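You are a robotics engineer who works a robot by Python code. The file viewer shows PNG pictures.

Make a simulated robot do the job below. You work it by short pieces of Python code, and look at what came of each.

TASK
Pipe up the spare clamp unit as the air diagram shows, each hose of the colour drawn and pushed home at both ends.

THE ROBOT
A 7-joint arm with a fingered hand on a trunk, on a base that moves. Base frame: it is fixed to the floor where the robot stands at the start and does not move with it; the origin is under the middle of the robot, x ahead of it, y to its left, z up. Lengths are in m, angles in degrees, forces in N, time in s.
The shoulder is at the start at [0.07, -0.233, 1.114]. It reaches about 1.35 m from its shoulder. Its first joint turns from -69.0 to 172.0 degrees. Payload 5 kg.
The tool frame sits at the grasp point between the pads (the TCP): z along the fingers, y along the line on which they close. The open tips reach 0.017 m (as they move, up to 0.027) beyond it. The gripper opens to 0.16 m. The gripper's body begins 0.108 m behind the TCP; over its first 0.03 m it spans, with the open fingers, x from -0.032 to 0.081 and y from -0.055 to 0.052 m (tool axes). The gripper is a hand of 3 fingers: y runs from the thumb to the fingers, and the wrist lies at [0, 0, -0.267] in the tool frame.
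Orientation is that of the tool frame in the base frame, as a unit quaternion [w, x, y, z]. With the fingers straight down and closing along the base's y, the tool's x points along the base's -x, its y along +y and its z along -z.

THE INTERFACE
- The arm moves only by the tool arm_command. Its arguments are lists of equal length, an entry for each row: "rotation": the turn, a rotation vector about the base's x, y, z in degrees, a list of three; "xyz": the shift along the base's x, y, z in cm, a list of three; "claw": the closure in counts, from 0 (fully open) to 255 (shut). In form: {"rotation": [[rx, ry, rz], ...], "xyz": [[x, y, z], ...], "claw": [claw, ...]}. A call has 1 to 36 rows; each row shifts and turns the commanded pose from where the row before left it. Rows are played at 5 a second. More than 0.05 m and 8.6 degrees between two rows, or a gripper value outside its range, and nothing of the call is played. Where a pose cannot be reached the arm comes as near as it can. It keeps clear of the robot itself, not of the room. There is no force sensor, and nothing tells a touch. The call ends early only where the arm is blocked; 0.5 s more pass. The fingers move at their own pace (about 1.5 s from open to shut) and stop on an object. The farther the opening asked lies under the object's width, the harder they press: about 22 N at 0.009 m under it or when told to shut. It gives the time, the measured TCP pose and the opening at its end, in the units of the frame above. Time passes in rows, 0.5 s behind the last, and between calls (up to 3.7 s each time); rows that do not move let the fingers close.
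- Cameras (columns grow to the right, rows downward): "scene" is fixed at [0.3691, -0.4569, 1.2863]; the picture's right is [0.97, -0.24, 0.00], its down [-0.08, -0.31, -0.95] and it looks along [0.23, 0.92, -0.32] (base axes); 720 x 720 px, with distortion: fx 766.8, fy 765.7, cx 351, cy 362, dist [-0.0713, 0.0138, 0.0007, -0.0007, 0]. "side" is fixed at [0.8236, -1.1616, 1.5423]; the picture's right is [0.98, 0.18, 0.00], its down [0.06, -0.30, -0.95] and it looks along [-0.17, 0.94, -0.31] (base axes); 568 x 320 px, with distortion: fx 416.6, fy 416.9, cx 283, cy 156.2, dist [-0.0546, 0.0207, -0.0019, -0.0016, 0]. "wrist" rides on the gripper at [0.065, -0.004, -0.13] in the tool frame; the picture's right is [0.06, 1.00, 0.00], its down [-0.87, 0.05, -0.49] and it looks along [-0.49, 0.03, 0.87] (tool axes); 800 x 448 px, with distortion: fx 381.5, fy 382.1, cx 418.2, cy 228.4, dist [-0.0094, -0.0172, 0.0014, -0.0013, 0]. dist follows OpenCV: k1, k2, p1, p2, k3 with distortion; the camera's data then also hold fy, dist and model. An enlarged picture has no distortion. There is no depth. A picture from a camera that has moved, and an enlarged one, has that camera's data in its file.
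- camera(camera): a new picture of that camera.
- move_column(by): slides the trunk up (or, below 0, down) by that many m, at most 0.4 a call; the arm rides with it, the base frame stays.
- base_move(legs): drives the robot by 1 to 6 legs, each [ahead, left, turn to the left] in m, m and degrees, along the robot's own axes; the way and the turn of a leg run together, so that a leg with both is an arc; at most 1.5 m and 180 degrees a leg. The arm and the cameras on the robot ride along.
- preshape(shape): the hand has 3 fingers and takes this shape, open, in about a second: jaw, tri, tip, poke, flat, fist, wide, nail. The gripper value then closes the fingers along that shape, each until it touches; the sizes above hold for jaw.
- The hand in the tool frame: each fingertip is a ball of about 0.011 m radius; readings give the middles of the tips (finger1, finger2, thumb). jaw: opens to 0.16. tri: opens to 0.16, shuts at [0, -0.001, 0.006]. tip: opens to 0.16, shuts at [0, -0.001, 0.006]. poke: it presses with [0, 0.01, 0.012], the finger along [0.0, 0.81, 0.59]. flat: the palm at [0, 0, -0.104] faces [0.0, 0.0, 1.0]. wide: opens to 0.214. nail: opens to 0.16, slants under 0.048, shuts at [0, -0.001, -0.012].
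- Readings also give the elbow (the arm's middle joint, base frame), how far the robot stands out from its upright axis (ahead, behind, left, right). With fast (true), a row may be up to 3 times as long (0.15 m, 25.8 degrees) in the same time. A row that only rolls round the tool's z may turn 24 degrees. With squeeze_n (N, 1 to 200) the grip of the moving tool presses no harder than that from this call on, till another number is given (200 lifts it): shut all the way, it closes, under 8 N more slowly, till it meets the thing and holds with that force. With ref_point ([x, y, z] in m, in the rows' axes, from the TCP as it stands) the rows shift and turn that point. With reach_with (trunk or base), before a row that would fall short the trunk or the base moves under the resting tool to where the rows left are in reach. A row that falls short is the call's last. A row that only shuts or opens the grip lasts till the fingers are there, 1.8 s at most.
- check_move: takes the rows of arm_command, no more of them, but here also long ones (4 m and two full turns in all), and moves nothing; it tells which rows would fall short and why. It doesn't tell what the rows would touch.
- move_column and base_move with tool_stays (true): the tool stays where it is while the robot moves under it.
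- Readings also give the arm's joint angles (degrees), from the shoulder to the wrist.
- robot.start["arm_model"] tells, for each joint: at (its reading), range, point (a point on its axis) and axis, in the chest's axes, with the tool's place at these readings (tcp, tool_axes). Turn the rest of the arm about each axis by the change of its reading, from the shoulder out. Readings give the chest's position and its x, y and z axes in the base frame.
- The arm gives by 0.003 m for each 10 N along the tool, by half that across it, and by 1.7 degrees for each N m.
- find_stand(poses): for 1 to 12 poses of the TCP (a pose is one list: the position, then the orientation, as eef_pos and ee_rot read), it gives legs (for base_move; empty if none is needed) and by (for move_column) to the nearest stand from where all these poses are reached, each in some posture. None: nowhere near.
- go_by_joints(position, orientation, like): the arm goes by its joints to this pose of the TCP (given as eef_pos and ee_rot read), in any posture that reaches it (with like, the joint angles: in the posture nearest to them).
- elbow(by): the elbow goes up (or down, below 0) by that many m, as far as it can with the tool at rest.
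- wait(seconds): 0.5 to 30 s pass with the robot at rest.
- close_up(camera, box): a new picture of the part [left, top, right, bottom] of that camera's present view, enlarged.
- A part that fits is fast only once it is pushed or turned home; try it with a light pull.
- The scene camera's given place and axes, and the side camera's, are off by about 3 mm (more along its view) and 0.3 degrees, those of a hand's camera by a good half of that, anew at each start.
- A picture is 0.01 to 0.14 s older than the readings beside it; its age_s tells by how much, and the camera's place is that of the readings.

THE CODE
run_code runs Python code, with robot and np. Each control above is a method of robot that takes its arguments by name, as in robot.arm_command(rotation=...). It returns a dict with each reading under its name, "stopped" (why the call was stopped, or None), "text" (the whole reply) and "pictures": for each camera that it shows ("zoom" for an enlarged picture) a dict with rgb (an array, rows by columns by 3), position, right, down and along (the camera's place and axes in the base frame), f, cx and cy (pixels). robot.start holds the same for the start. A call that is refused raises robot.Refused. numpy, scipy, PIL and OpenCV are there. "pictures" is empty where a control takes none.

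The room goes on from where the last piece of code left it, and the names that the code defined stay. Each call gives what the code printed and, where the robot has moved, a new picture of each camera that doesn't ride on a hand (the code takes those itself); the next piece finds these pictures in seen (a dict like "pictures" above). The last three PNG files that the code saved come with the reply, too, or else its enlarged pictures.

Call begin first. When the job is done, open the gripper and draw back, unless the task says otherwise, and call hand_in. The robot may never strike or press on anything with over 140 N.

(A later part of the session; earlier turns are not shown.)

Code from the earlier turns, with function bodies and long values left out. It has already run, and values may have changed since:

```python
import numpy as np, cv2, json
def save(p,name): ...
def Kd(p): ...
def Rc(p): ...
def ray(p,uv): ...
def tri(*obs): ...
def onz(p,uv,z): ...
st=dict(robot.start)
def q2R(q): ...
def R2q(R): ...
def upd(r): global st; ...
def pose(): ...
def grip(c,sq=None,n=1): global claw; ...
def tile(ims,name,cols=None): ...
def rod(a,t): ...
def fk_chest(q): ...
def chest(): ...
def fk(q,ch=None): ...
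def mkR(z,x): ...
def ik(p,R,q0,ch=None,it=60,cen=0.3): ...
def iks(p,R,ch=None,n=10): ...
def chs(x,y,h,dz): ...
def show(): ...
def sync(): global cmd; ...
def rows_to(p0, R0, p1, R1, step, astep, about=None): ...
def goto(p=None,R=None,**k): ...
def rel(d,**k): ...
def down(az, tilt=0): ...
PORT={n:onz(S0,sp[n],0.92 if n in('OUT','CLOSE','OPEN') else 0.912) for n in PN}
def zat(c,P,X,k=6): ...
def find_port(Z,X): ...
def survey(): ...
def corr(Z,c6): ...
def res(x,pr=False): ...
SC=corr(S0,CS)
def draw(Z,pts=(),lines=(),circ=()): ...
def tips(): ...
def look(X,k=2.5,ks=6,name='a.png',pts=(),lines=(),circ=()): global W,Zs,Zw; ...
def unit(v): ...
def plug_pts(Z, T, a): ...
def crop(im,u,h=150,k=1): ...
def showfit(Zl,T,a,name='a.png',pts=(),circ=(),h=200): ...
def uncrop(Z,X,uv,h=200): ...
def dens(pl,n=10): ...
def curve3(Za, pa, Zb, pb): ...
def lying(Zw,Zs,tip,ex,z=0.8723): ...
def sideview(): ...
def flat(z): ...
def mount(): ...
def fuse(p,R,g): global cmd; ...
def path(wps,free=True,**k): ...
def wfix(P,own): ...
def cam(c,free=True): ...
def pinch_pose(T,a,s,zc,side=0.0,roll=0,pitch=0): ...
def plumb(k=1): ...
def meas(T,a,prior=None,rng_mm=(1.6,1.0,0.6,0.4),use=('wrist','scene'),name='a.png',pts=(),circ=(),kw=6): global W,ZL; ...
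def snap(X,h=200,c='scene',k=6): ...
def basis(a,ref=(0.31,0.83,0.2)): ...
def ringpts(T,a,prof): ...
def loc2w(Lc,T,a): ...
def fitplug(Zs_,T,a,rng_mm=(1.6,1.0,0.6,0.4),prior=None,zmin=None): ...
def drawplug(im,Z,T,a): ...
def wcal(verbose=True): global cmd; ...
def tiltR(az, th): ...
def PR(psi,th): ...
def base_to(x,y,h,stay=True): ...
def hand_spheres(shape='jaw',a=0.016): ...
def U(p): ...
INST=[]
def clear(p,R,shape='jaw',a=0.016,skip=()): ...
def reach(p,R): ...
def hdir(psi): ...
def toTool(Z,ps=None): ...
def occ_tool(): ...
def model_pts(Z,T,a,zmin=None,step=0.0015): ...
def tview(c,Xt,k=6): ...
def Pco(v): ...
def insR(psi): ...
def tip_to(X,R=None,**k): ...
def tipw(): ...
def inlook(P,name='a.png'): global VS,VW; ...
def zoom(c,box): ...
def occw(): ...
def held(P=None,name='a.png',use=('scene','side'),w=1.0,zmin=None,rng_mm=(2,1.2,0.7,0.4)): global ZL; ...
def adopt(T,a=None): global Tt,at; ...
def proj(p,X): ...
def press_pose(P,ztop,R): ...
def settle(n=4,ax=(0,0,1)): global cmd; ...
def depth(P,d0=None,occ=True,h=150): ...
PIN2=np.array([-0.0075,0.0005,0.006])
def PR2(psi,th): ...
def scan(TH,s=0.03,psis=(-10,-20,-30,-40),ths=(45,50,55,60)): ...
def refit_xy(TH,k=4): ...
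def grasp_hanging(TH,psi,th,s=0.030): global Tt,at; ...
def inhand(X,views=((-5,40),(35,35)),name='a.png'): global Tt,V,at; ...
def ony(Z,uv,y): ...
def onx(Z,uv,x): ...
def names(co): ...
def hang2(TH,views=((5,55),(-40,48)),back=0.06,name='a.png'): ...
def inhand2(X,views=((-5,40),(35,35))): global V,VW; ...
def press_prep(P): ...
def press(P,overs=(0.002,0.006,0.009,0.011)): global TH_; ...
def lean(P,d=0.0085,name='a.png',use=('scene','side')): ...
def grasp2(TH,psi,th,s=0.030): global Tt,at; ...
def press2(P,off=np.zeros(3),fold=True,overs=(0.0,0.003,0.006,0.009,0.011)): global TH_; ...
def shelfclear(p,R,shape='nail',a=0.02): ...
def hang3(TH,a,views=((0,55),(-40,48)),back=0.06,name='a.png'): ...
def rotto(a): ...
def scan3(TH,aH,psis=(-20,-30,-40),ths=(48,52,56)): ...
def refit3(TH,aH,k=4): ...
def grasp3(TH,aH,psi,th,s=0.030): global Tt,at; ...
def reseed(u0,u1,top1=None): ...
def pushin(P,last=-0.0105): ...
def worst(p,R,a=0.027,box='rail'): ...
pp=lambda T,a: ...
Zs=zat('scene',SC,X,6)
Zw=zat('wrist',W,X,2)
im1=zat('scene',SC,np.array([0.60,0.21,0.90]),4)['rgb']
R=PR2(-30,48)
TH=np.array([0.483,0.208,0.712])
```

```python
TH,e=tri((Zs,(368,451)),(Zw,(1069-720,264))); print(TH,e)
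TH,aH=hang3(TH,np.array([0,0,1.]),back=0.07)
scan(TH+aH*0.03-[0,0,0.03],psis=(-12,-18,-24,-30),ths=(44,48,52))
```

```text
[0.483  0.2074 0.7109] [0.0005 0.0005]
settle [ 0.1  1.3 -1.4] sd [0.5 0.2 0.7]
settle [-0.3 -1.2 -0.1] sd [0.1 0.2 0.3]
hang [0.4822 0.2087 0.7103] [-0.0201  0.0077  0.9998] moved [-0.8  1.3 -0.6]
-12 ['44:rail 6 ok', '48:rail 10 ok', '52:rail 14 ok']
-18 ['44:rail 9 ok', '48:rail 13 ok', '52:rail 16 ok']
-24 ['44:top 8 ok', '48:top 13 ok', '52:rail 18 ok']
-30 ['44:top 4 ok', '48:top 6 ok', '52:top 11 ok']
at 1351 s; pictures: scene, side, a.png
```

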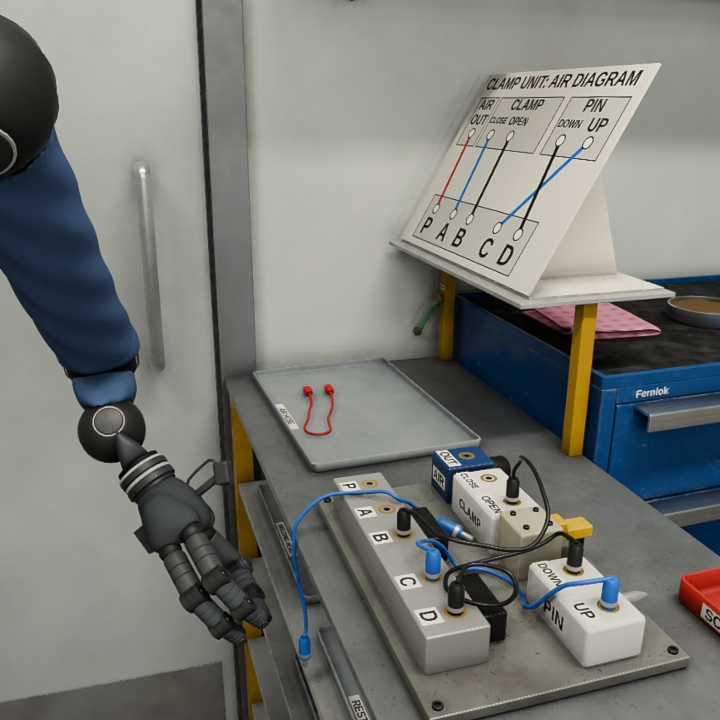

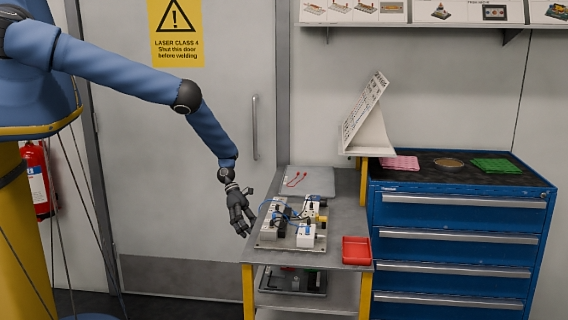

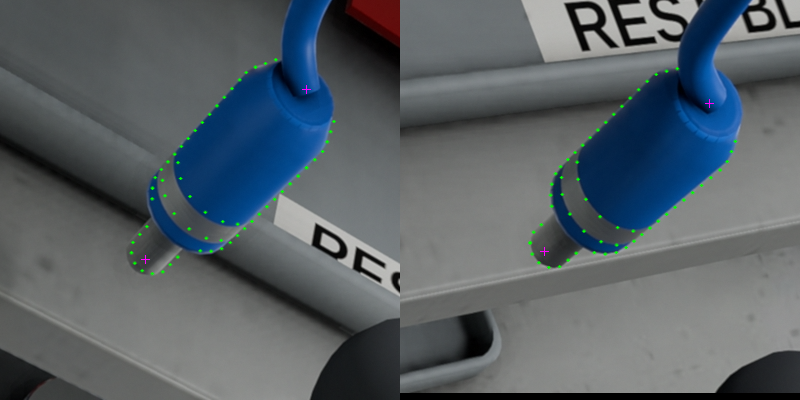

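```python
wp=grasp3(TH+[0,0,0.001],aH,-22,49)
```

```text
at [0.4404 0.2298 0.7499] err mm [-0.7  1.6  0.1] deg [-0.1 -0.1  0.1] q [  74   -4 -140   71  -77  -37  -69] w 0.0331
settle [ 0.2 -0.   0.5] sd [0.4 0.8 0.8]
refit [-0.5  0.  -0.1] [-0.02  0.01  1.  ]
at [0.482  0.2144 0.7486] err mm [-0.3  2.1 -1.1] deg [-0.1  0.  -0.1] q [  72    1 -134   68  -75  -42  -78] w 0.0331
pose err [-0.4  1.9 -1. ]
refit [ 1.5 -1.4 -0.1] [-0.01  0.01  1.  ]
at [0.4842 0.2124 0.7483] err mm [-0.   0.6 -1.3] deg [-0.1  0.  -0.1] q [  72    1 -134   67  -75  -42  -78] w 0.0331
[[0.0147, 0.009, 0.006], [-0.0153, 0.0154, 0.0069], [0.0002, -0.0146, 0.0044]]
[[0.0151, 0.0025, 0.0024], [-0.0151, 0.0159, 0.0071], [-0.0001, -0.0107, 0.0036]]
[('rail', np.float64(25.6)), ('rail', np.float64(28.2)), ('rail', np.float64(18.0)), ('top', np.float64(4.2))]
at [0.4564 0.2153 0.7643] err mm [-0.8  0.5 -1.3] deg [0.  0.1 0. ] q [  73    1 -133   72  -79  -43  -73] w 0.002
[[0.0151, 0.0025, 0.0024], [-0.0151, 0.0159, 0.0071], [-0.0001, -0.0107, 0.0036]]
at 1363 s; pictures: scene, side, a.png
```

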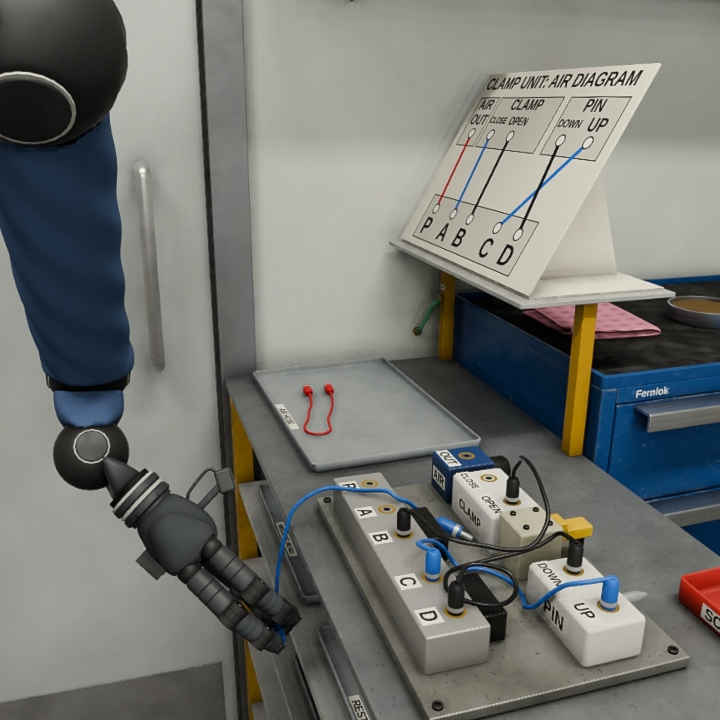

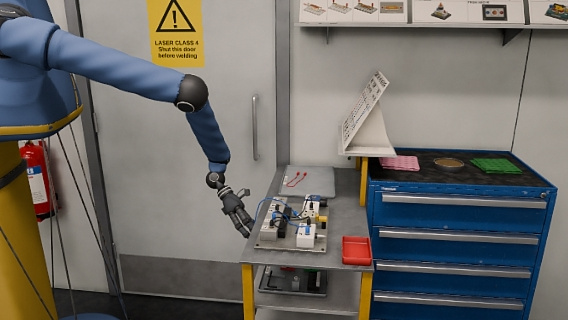

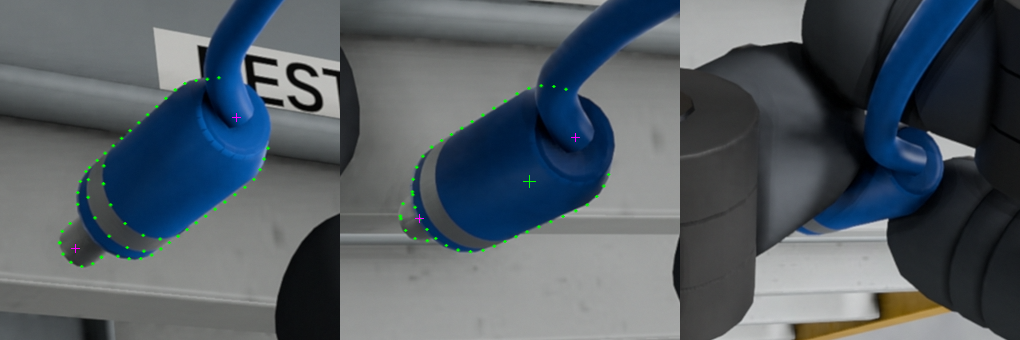

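```python
path([(wp[2]+[-0.015,0,0],None),(wp[3]+[-0.025,0,0],None)],step=0.01)
tip_to([0.43,0.22,0.94],step=0.012)
T,a=inhand2([0.48,0.20,1.03])
```

```text
at [0.4229 0.2143 0.8496] err mm [-0.3 -0.5  0. ] deg [-0.1  0.  -0.1] q [  82   -2 -138   86  -84  -35  -60] w 0.0019
at [0.428  0.2251 0.9756] err mm [0.4 0.9 0.2] deg [-0.1  0.  -0.1] q [  96   -6 -142   96  -81  -24  -56] w 0.0019
settle [ 0.4  0.  -0.5] sd [0.3 0.9 0.5]
settle [-0.3 -0.5 -0.7] sd [0.2 0.7 0.3]
shift [-1.9  0.9 -0.5] turn 5.7 s 0.0272 tilt 49.1
at 1379 s; pictures: scene, side, b.png, a.png
```

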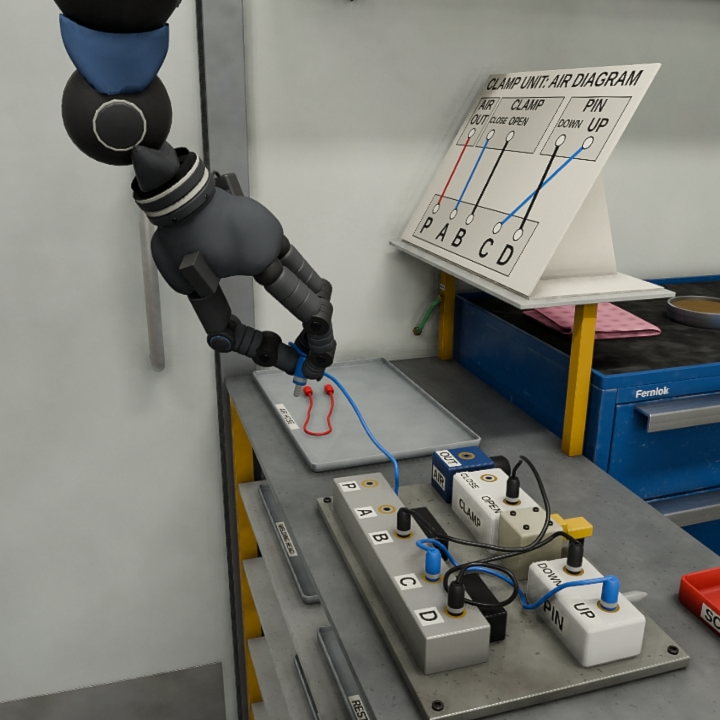

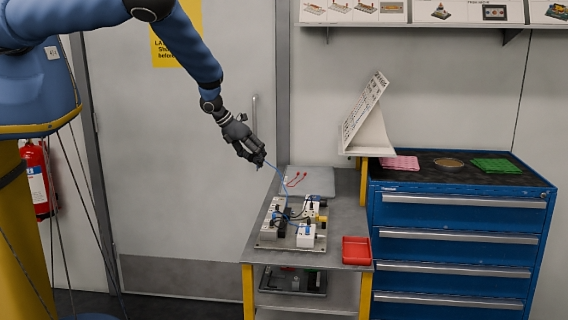

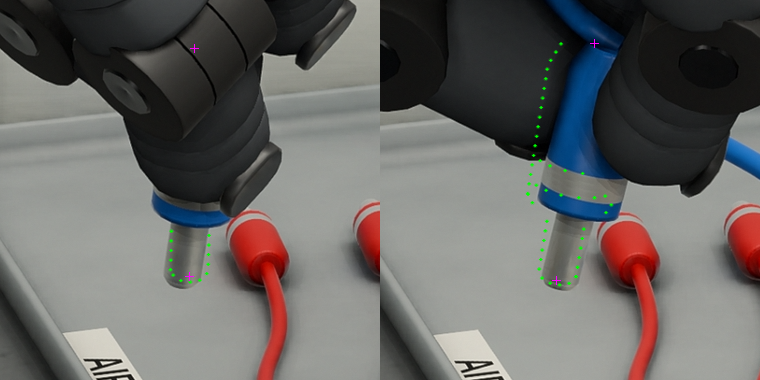

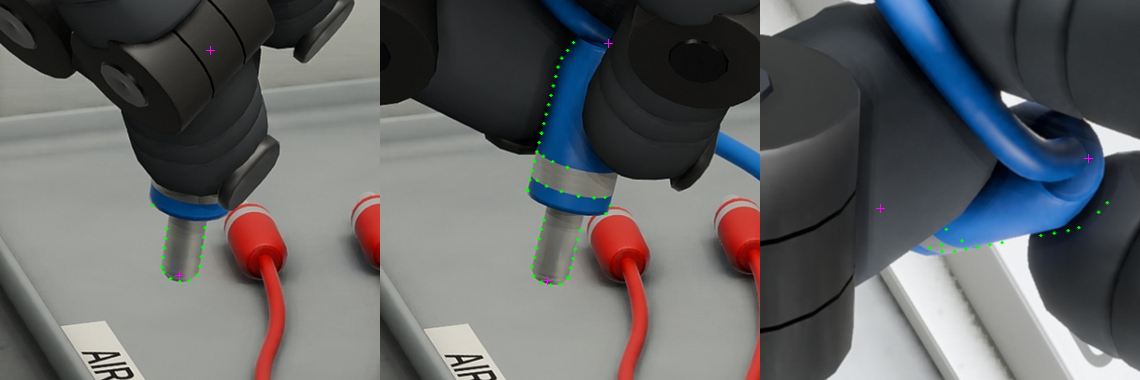

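```python
Tt,at=T,a
P=PORT['CLOSE']
for psi in (-20,-10,0,10):
    R=insR(psi); p=P-[0,0,0.0075]-R.apply(Tt)
    print(psi, {k:float(v) for k,v in clear(p,R,a=0.002).items()},{k:float(v) for k,v in clear(p,R,a=0.02).items()}, reach(p,R), [np.round((p+R.apply(t)-P)*1000) for t in st['fingertips']])
R=insR(0)
tip_to([0.55,0.21,1.09],R,step=0.012,astep=3,verbose=False)
tip_to([0.56,0.21,1.21],R,step=0.01); upd(robot.wait(seconds=1))
look(np.array([0.58,0.2,1.05]),1.0,1.8,name='b.png')
tip_to([0.40,0.19,1.20],step=0.013,verbose=False)
tip_to([0.40,0.18,1.02],step=0.012); upd(robot.wait(seconds=1)); print(st['elbow'])
look(np.array([0.48,0.2,0.92]),1.0,1.8)
```

```text
-20 {'clamp': 5.3, 'air': 13.9, 'OPEN': 22.6} {'clamp': 2.7, 'air': 2.7, 'OPEN': 12.7} True [array([12., 15., 35.]), array([ -3., -13.,  23.]), array([ 1., 16., 21.])]
-10 {'clamp': 5.3, 'air': 14.2, 'OPEN': 19.5} {'clamp': 2.6, 'air': 2.8, 'OPEN': 10.6} True [array([ 9., 17., 35.]), array([ -1., -13.,  23.]), array([-2., 16., 21.])]
0 {'clamp': 5.3, 'air': 14.8, 'OPEN': 16.8} {'clamp': 2.3, 'air': 3.0, 'OPEN': 9.7} True [array([ 6., 18., 35.]), array([  2., -13.,  23.]), array([-4., 15., 21.])]
10 {'clamp': 5.3, 'OPEN': 14.7, 'air': 16.0} {'clamp': 2.1, 'air': 3.7, 'OPEN': 10.1} True [array([ 3., 19., 35.]), array([  4., -12.,  23.]), array([-7., 14., 21.])]
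at [0.5561 0.2197 1.2448] err mm [-0.   0.5 -0.1] deg [-0.1 -0.2  0.2] q [ 112   24 -122  110  -74  -37 -119] w 0.0018
at [0.3962 0.1878 1.0536] err mm [ 0.2 -1.5 -1.2] deg [-0.3  0.1 -0.1] q [ 106    3 -144  121  -75  -46  -80] w 0.0018
[0.3191, 0.0529, 1.6514]
at 1393 s; pictures: scene, side, b.png, a.png
```

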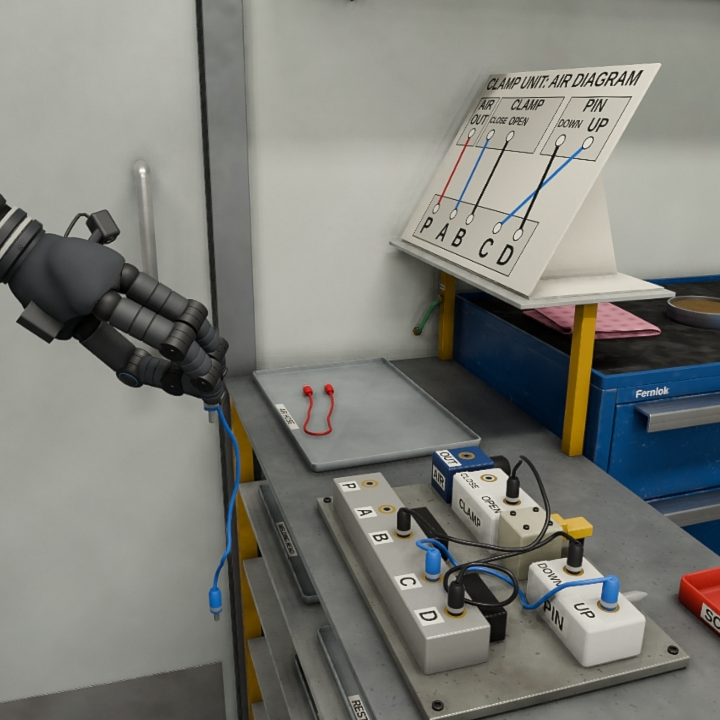

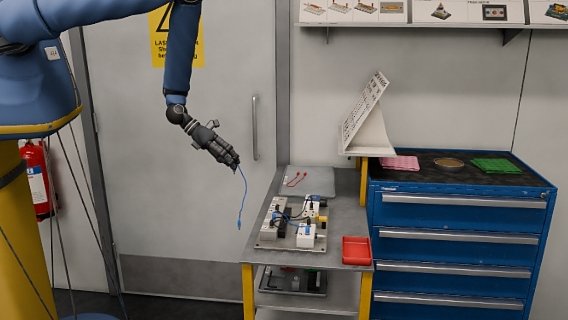

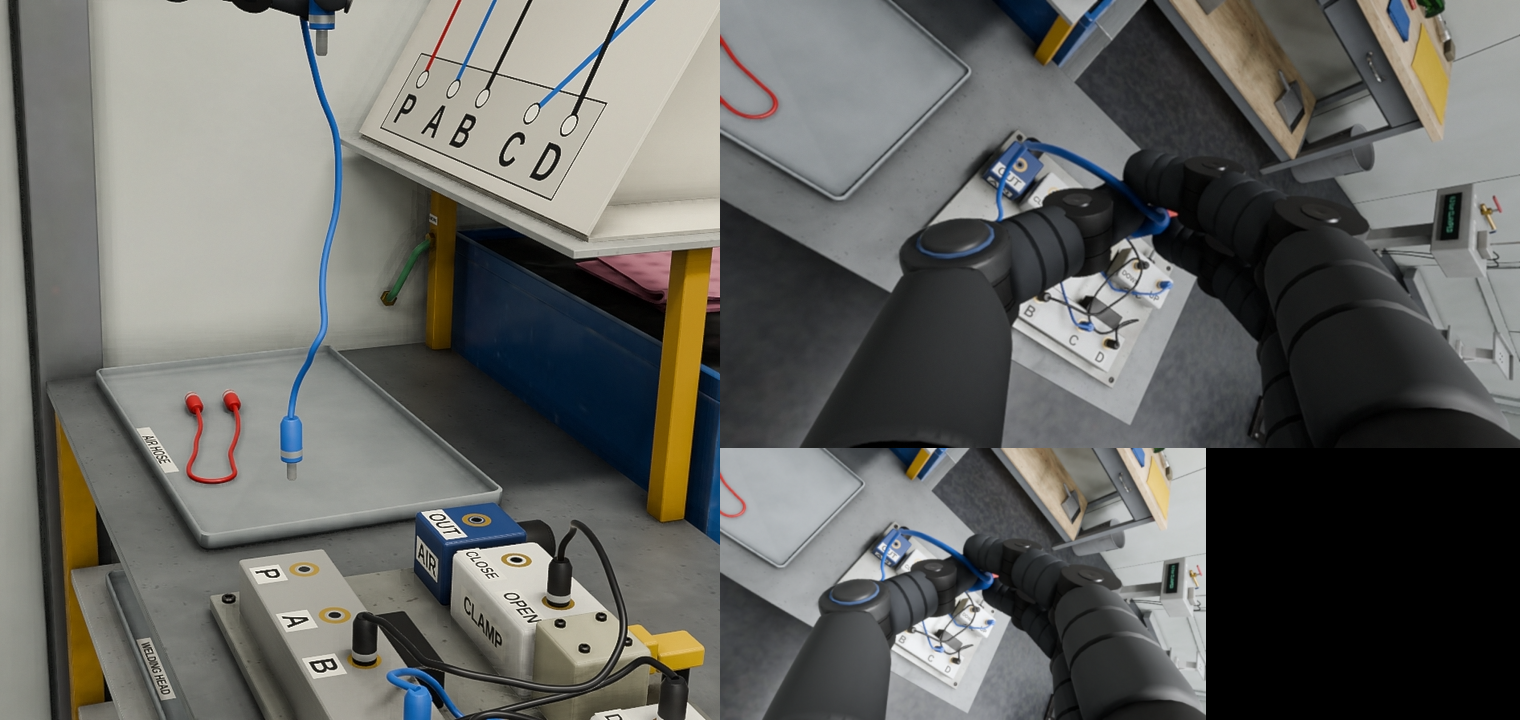

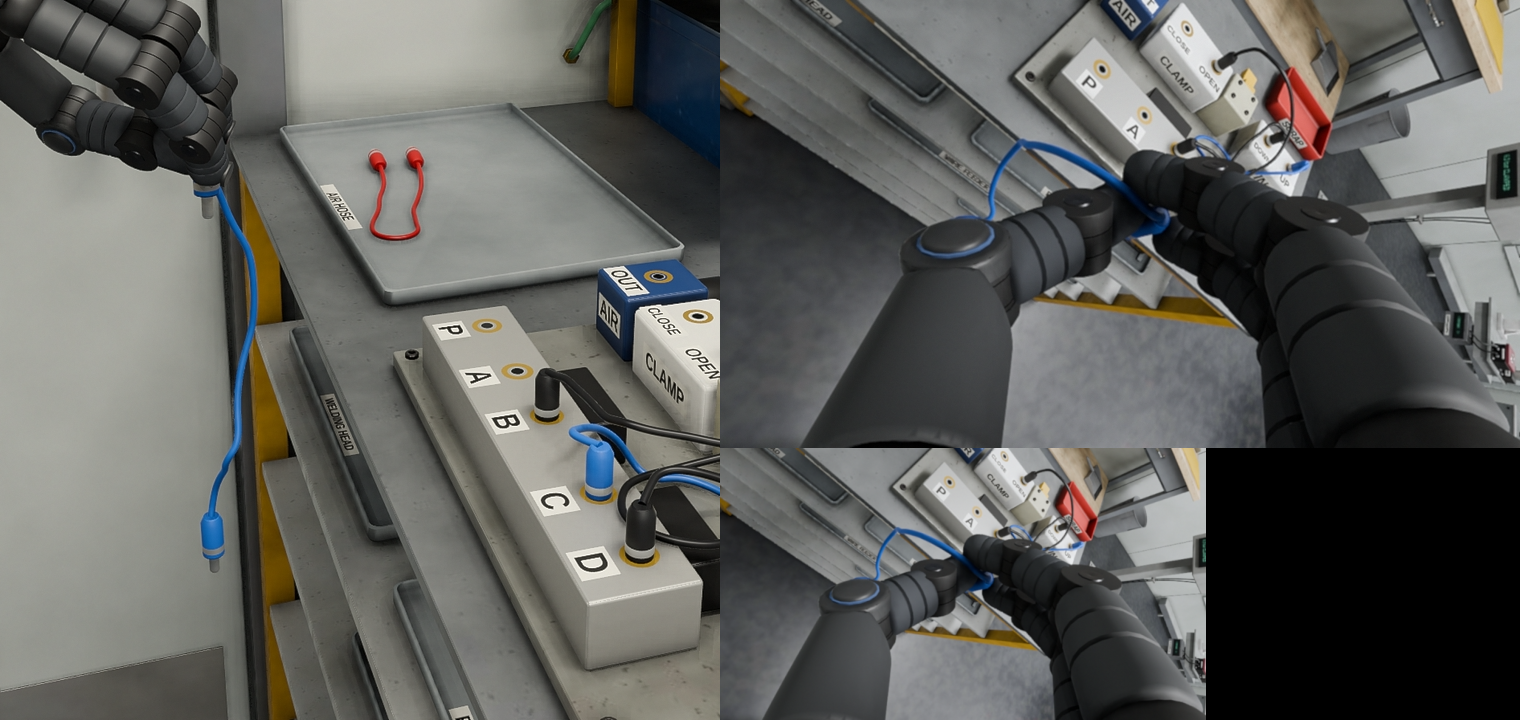

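```python
wps=[[0.47,0.17,0.965],[0.56,0.175,0.955],[0.63,0.19,0.95]]
for X in wps: print(X,{k:float(v) for k,v in clear(np.array(X)-R.apply(Tt),R,a=0.002).items()})
for X in wps: tip_to(X,R,step=0.008,verbose=False)
upd(robot.wait(seconds=0.5))
look(np.array([0.56,0.2,0.90]),1.0,1.8,name='c.png')
R=insR(5)
tip_to(P+[-0.01,0,0.022],R,step=0.008,astep=2,verbose=False)
tip_to(P+[0,0,0.005],R,step=0.005); settle(2)
T,a=held(P,name='b.png',use=('scene','side','wrist'),w=2)
adopt(T)
tip_to(P+[0,0,0.002],R,step=0.003,free=False); settle(3)
T,a=held(P,name='a.png',use=('scene','side','wrist'),w=2)
```

```text
[0.47, 0.17, 0.965] {'manifold': 91.4, 'B': 100.6, 'top': 116.9}
[0.56, 0.175, 0.955] {'B': 42.1, 'manifold': 57.4, 'plate': 96.9}
[0.63, 0.19, 0.95] {'clamp': 49.4, 'OPEN': 56.3, 'air': 58.8}
at [0.6746 0.2088 0.9583] err mm [-0.4 -1.   0.1] deg [0.2 0.2 0.1] q [  90   24 -131   85  -36  -44 -153] w 0.0018
settle [-0.2 -0.6 -0. ] sd [0.3 0.2 0.3]
tip-pred [ 0.3 -0.1 -0.2] tip-port [-0.2 -0.9  4.8] lean deg [0.6 0.7]
at [0.6751 0.2092 0.9569] err mm [ 0.4 -0.6  1.5] deg [ 0.1  0.2 -0.1] q [  90   24 -131   85  -35  -45 -153] w 0.0018
settle [-0.1 -0.4  0.9] sd [0.4 0.2 0.5]
tip-pred [-0.4 -0.  -1.5] tip-port [-0.6 -0.3  2. ] lean deg [0.8 1. ]
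at 1407 s; pictures: scene, side, c.png, b.png, a.png
```

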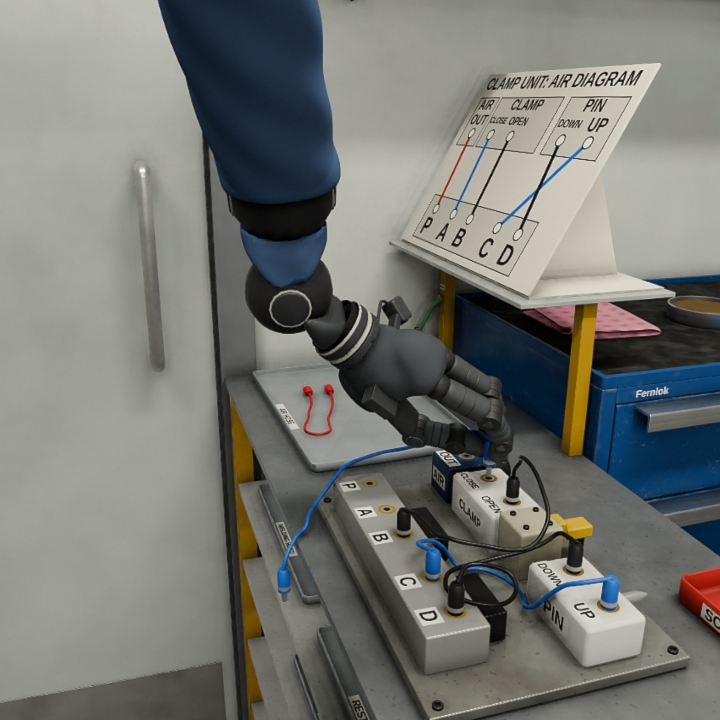

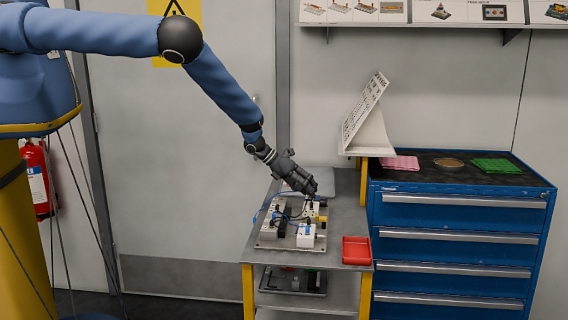

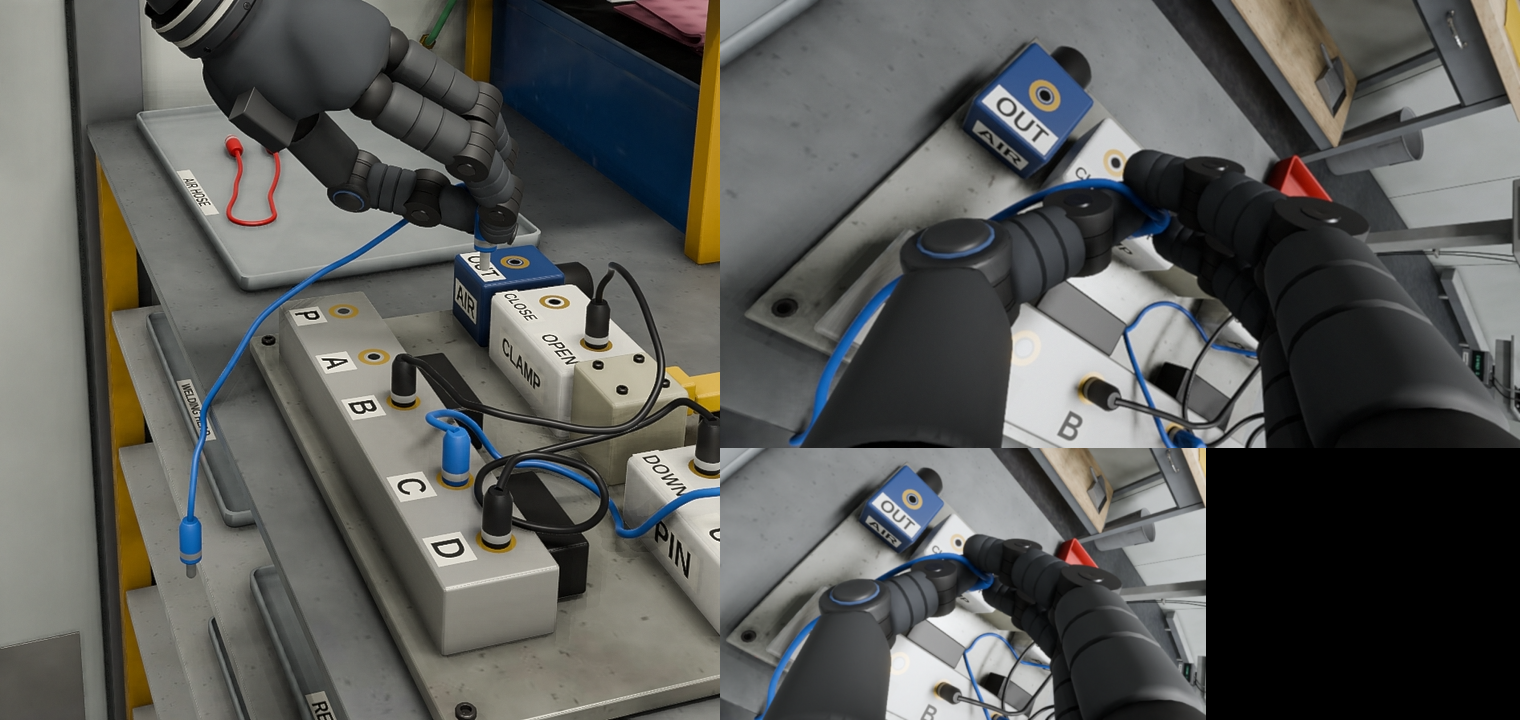

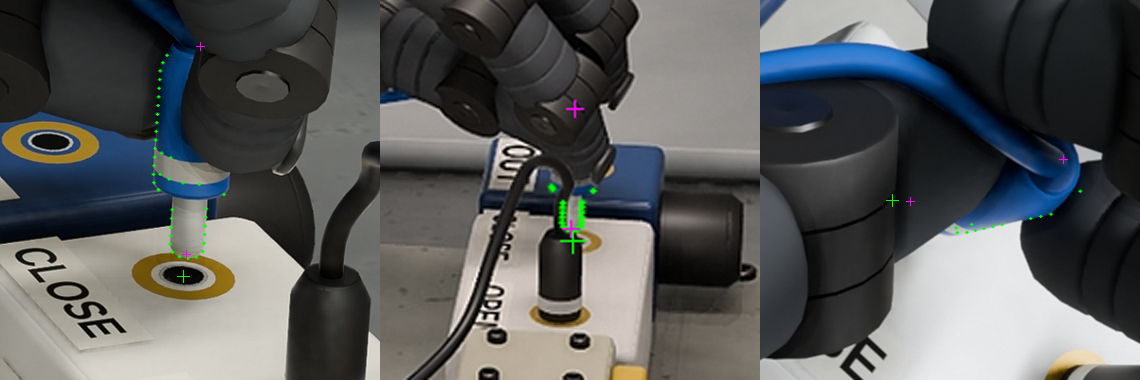

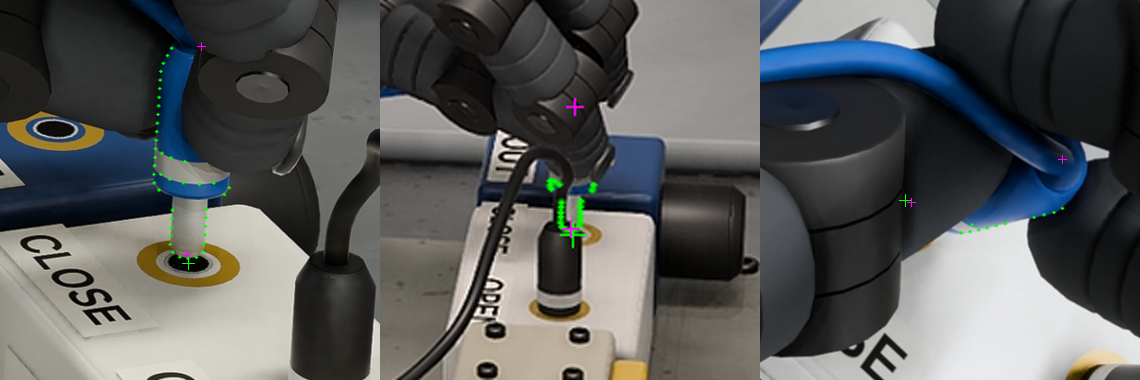

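```python
adopt(T); d=pushin(P,last=-0.0105)
```

```text
at [0.6759 0.2096 0.9555] err mm [ 0.7 -0.1  0.3] deg [-0.1  0.   0. ] q [  90   24 -131   85  -35  -44 -153] w 0.0018
at [0.6758 0.2112 0.9495] err mm [ 0.6  1.5 -1.4] deg [-0.   0.  -0.1] q [  90   24 -131   84  -35  -44 -153] w 0.0015
depth 2.8 (score 12.7)
at [0.6762 0.2103 0.9452] err mm [1.  0.6 0.8] deg [-0.1  0.   0. ] q [  89   24 -131   84  -34  -44 -153] w 0.001
depth 7.1 (score 12.1)
[[0.0144, 0.0028, 0.0042], [-0.0148, 0.0176, 0.0071], [-0.0006, -0.0063, 0.0038]]
at 1410 s; pictures: scene, side, a.png
```

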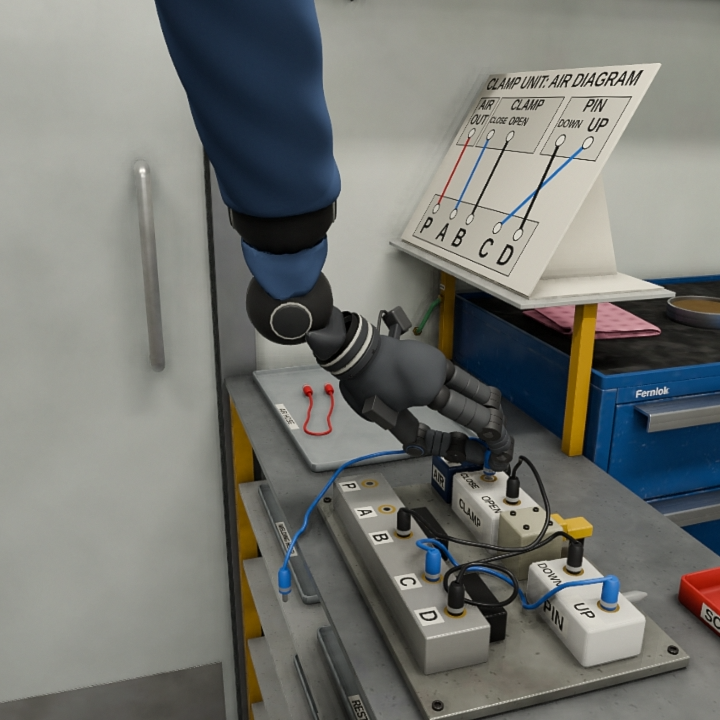

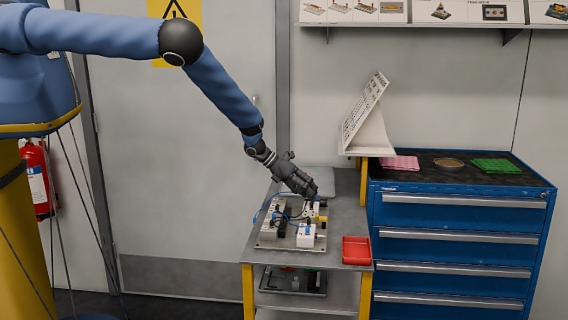

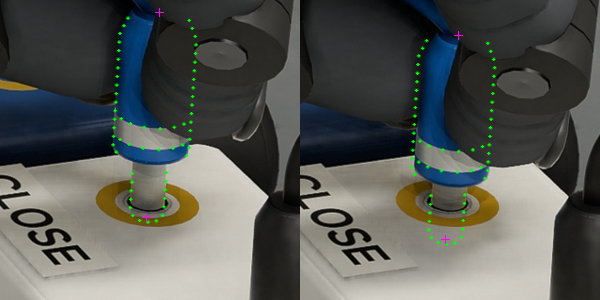

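```python
tip_to(P+[0,0,-0.0118],step=0.0015,free=False); d,im0=depth(P)
tip_to(P+[0,0,-0.0085],step=0.002,free=False)
grip(238); grip(226); rel([0,0,0.002],step=0.002,free=False); grip(216)
d,im1=depth(P)
print([np.round((t-P)*1000,1) for t in tips()])
rel([-0.02,0,0.010],step=0.004,free=False)
rel([-0.012,-0.008,0.010],step=0.005,free=False)
d,im2=depth(P)
look(np.array([0.62,0.2,0.92]),1.2,2.5)
```

```text
at [0.6752 0.211  0.9442] err mm [-0.   1.3  1.1] deg [-0.1  0.   0. ] q [  89   23 -131   84  -34  -44 -153] w 0.0011
depth 7.2 (score 12.0)
at [0.6759 0.21   0.9451] err mm [ 0.7  0.3 -1.3] deg [0.  0.1 0.1] q [  89   24 -131   84  -34  -44 -153] w 0.0009
at [0.6753 0.2106 0.9486] err mm [0.1 0.9 0.2] deg [-0.1  0.   0.1] q [  89   24 -131   84  -35  -44 -153] w 0.0185
depth 6.7 (score 12.5)
[array([17.4,  5. , 45.9]), array([  5.7, -17.5,  29.7]), array([-12.8,  25.3,  14. ])]
at [0.6561 0.2101 0.9574] err mm [ 0.9  0.4 -1. ] deg [-0.1  0.   0.1] q [  90   24 -130   88  -37  -46 -151] w 0.0246
at [0.6445 0.2026 0.968 ] err mm [ 1.3  0.9 -0.4] deg [-0.1  0.   0.1] q [  91   25 -130   90  -38  -48 -150] w 0.0243
depth 6.7 (score 11.2)
at 1419 s; pictures: scene, side, a.png
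```

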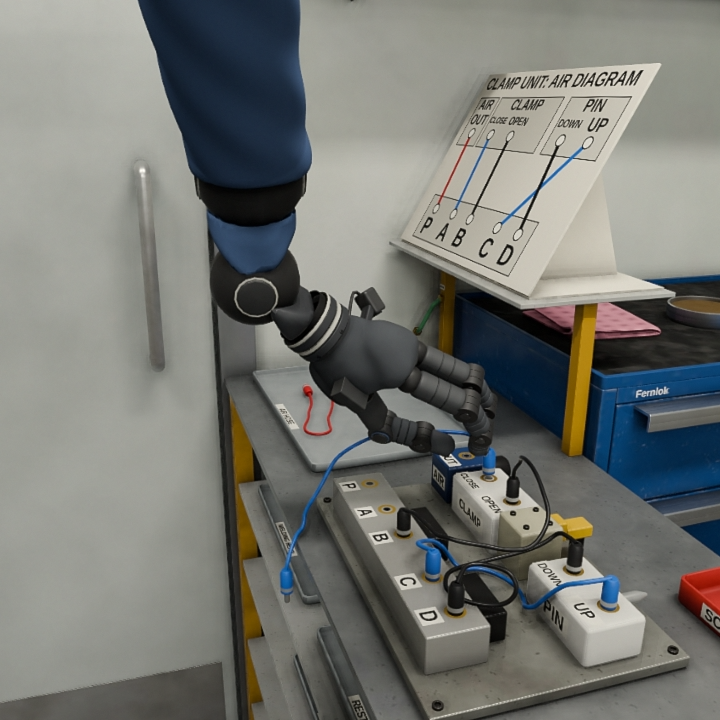

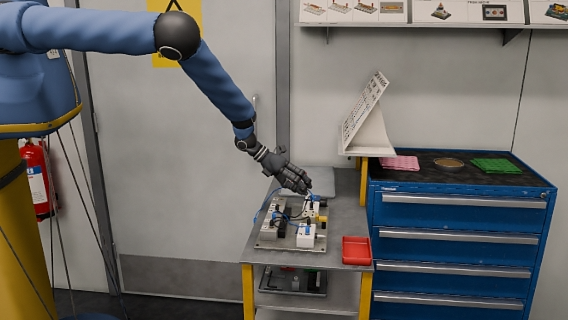

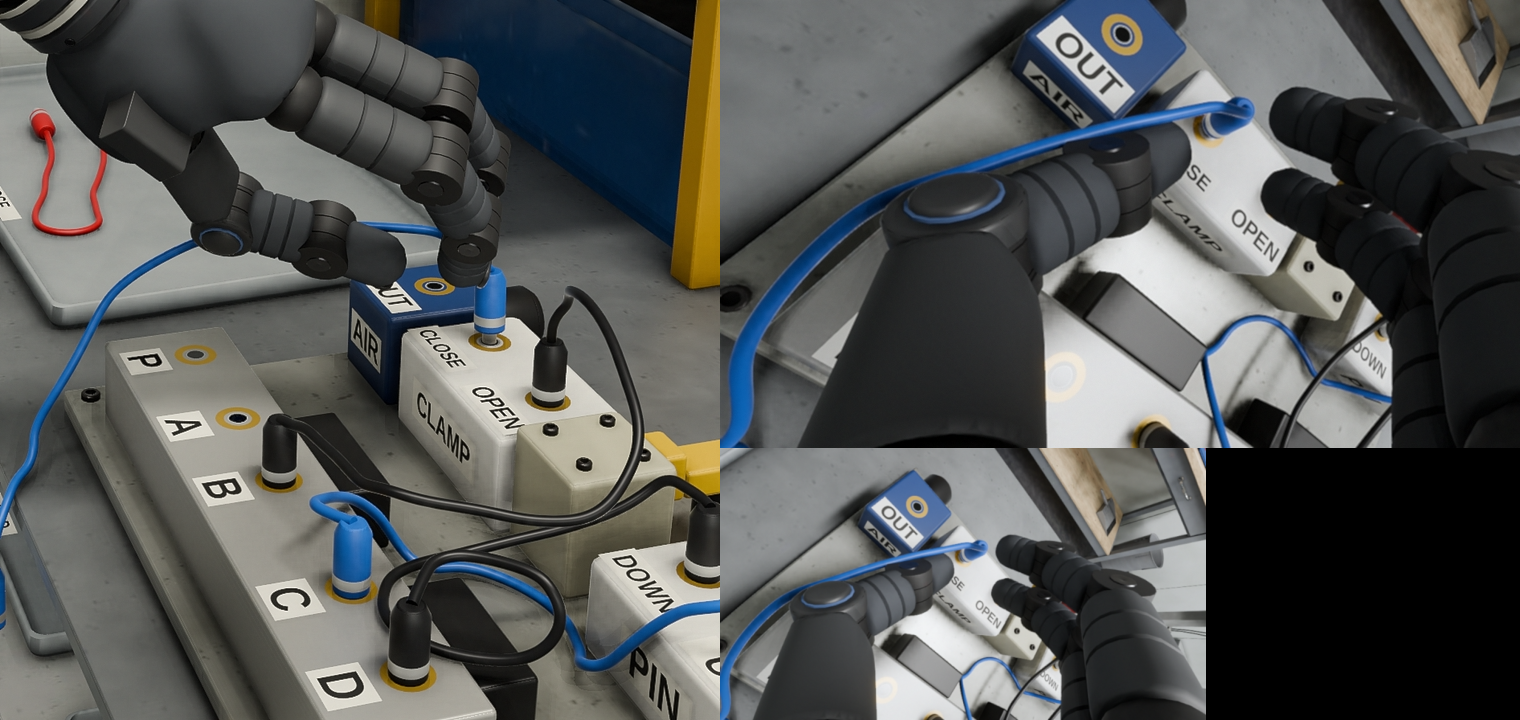

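```python
rel([-0.008,-0.015,0.025],step=0.006)
rel([-0.01,-0.005,0.05],step=0.01)
d,im=depth(P)
press_prep(P)
d=press2(P)
rel([0,0,0.04],step=0.01)
look(np.array([0.58,0.2,0.90]),1.2,2.2)
```

```text
at [0.6364 0.1883 0.9924] err mm [ 1.1  1.5 -0.9] deg [-0.1  0.   0.1] q [  93   28 -130   94  -40  -48 -149] w 0.0243
at [0.6267 0.1825 1.0429] err mm [ 1.   0.2 -0.1] deg [-0.   0.   0.1] q [  96   29 -128   98  -46  -48 -147] w 0.0243
depth 6.8 (score 10.9)
at [0.6806 0.1951 0.9822] err mm [ 0.9 -0.   0.1] deg [-0.2  0.2  0. ] q [  86   17 -112   46  -70   12 -128] w 0.0
settle [ 0.8 -0.1  1.4] sd [0.6 0.3 0.6]
[[0.0148, 0.0058, 0.0049], [-0.0145, 0.0044, 0.0051], [0.0, -0.0045, 0.0028]]
lean [-1.3  2.1] depth 7.4 top off [-0.9  1.3]
at [0.6792 0.1965 0.9648] err mm [-0.5  0.   2.7] deg [ 0.2 -0.1  0. ] q [  84   16 -112   45  -69   12 -128] w 0.0
depth 7.6 (score 13.6)
lean [-1.1  0.3] depth 7.6 top off [-0.7  0.2]
at [0.678  0.1966 0.9635] err mm [-1.7  0.1  4.4] deg [ 0.2 -0.2  0. ] q [  84   16 -112   44  -69   12 -128] w 0.0
depth 8.7 (score 13.4)
lean [-1.3  0.7] depth 8.8 top off [-0.8  0.4]
at [0.6796 0.1973 0.9605] err mm [-0.1  0.8  4.4] deg [ 0.2 -0.1 -0.1] q [  84   16 -112   44  -69   12 -129] w 0.0
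depth 12.1 (score 13.3)
lean [-0.6  0.6] depth 12.1 top off [-0.4  0.4]
at [0.6797 0.197  0.958 ] err mm [-0.   0.5  4.9] deg [ 0.2 -0.2 -0.1] q [  84   16 -112   44  -69   12 -129] w 0.0
depth 13.6 (score 13.6)
at [0.68   0.197  0.9579] err mm [0.3 0.5 6.3] deg [ 0.2 -0.2 -0.1] q [  84   16 -112   44  -69   12 -129] w 0.0
at [0.6784 0.1968 1.0019] err mm [-1.3  0.3 -0.2] deg [0. 0. 0.] q [  87   17 -111   48  -71   12 -127] w 0.0
depth 13.6 (score 14.0)
at [0.6771 0.196  1.0413] err mm [-2.6 -0.5 -0.8] deg [ 0.  -0.1 -0.1] q [  90   18 -110   50  -74   12 -126] w 0.0
at 1443 s; pictures: scene, side, b.png, a.png
```

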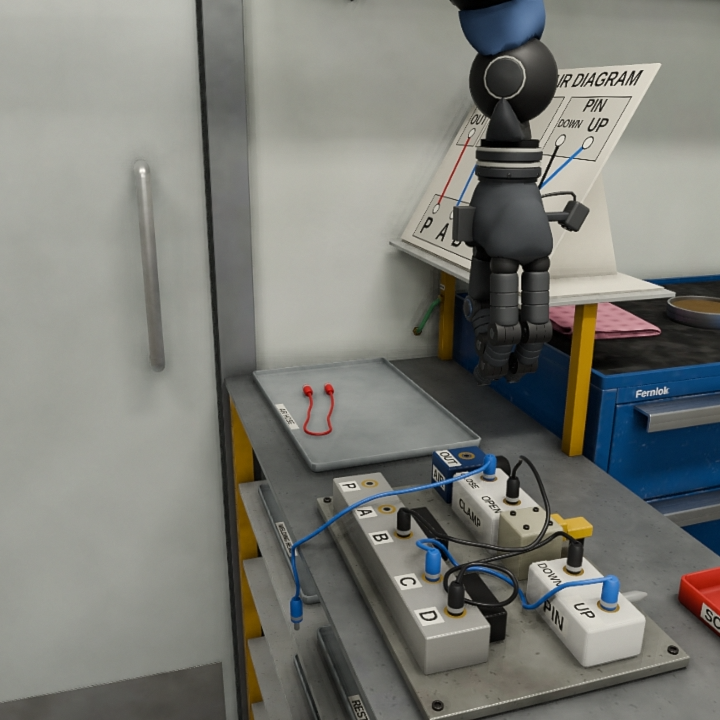

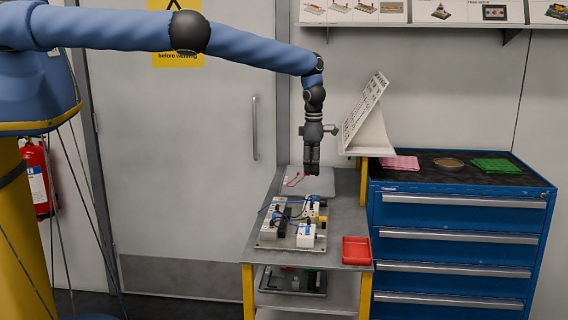

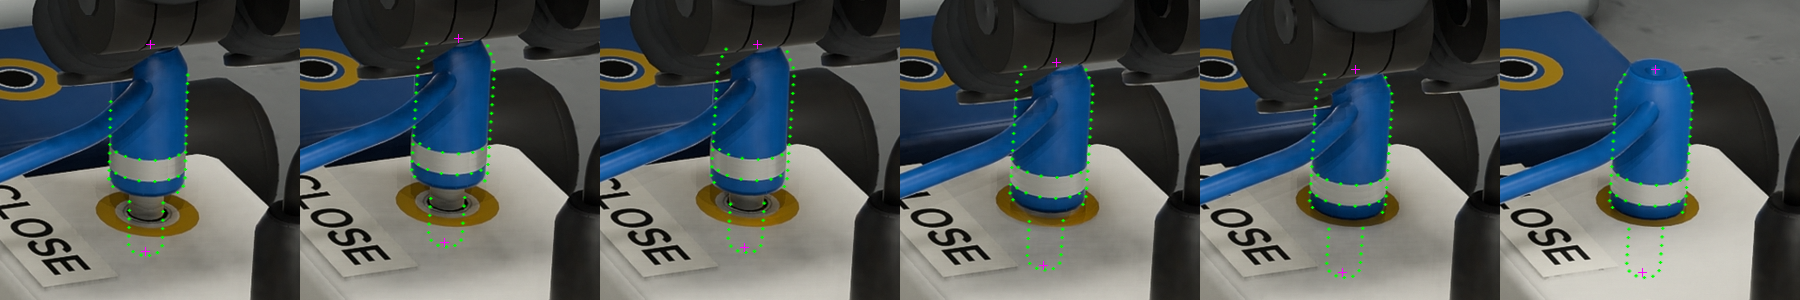

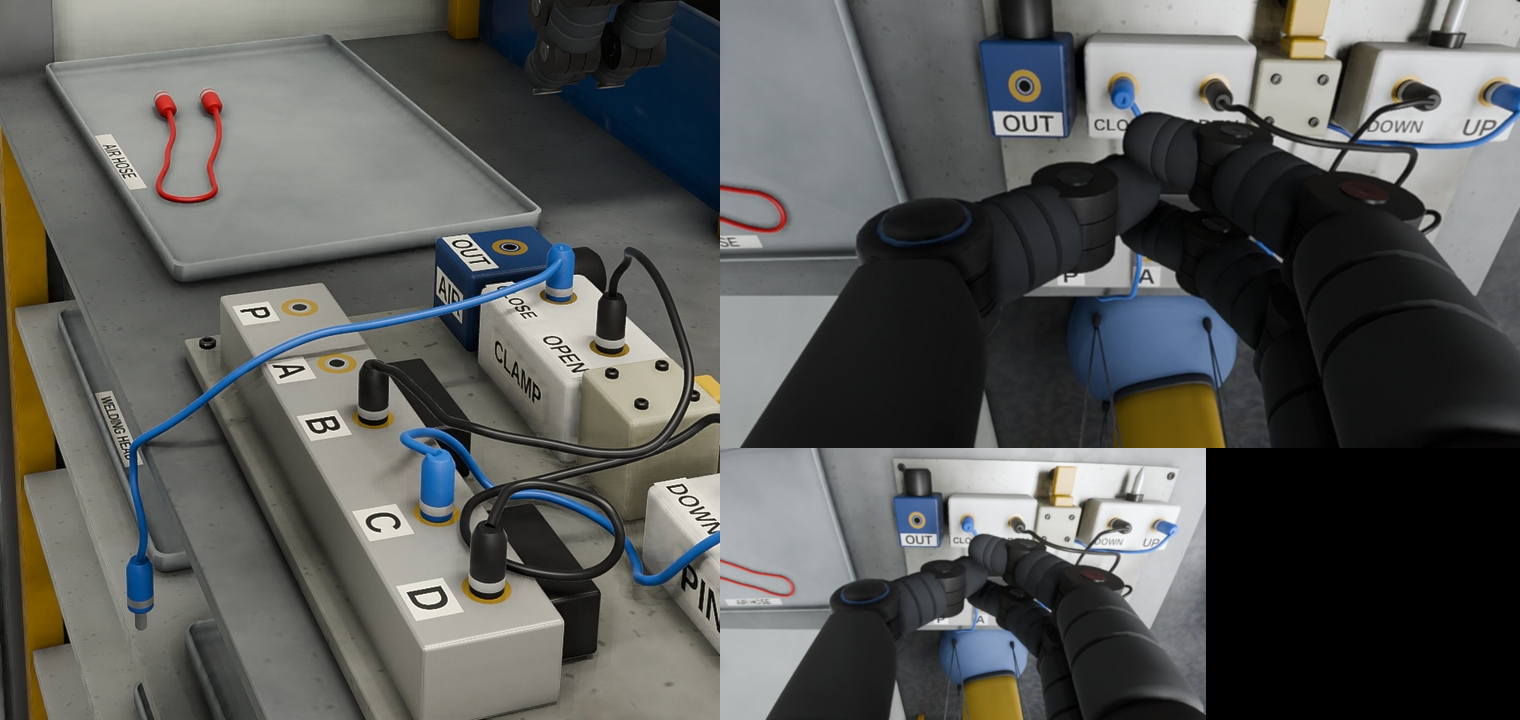

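```python
INST.append('CLOSE')
goto([0.60,0.2,1.04],step=0.015)
grip(203)
goto([0.41,0.23,1.0],PR2(-30,48),step=0.02,astep=4)
TH=np.array([0.476,0.21,0.76]); R=PR2(-30,48)
goto(TH+[0,0,0.03]-R.apply(PIN2)-0.085*hdir(-30),R,step=0.02); settle(2)
look(TH+[0,0,0.03],2.0,5,pts=[TH])
```

```text
at [0.6006 0.1982 1.04  ] err mm [ 0.6 -1.8  0. ] deg [ 0.  -0.1  0.1] q [  92   24 -110   70  -72    8 -114] w 0.0
at [0.4097 0.2309 0.9995] err mm [-0.3  0.9 -0.5] deg [0.1 0.  0.1] q [ 100   -9 -143   96  -81  -13  -51] w 0.032
at [0.4039 0.2569 0.7978] err mm [-0.8  0.5 -0.7] deg [0.1 0.  0.1] q [  79  -12 -146   73  -78  -21  -58] w 0.032
settle [ 1.1 -0.2  0.9] sd [0.  0.1 0.8]
at 1455 s; pictures: scene, side, a.png
```

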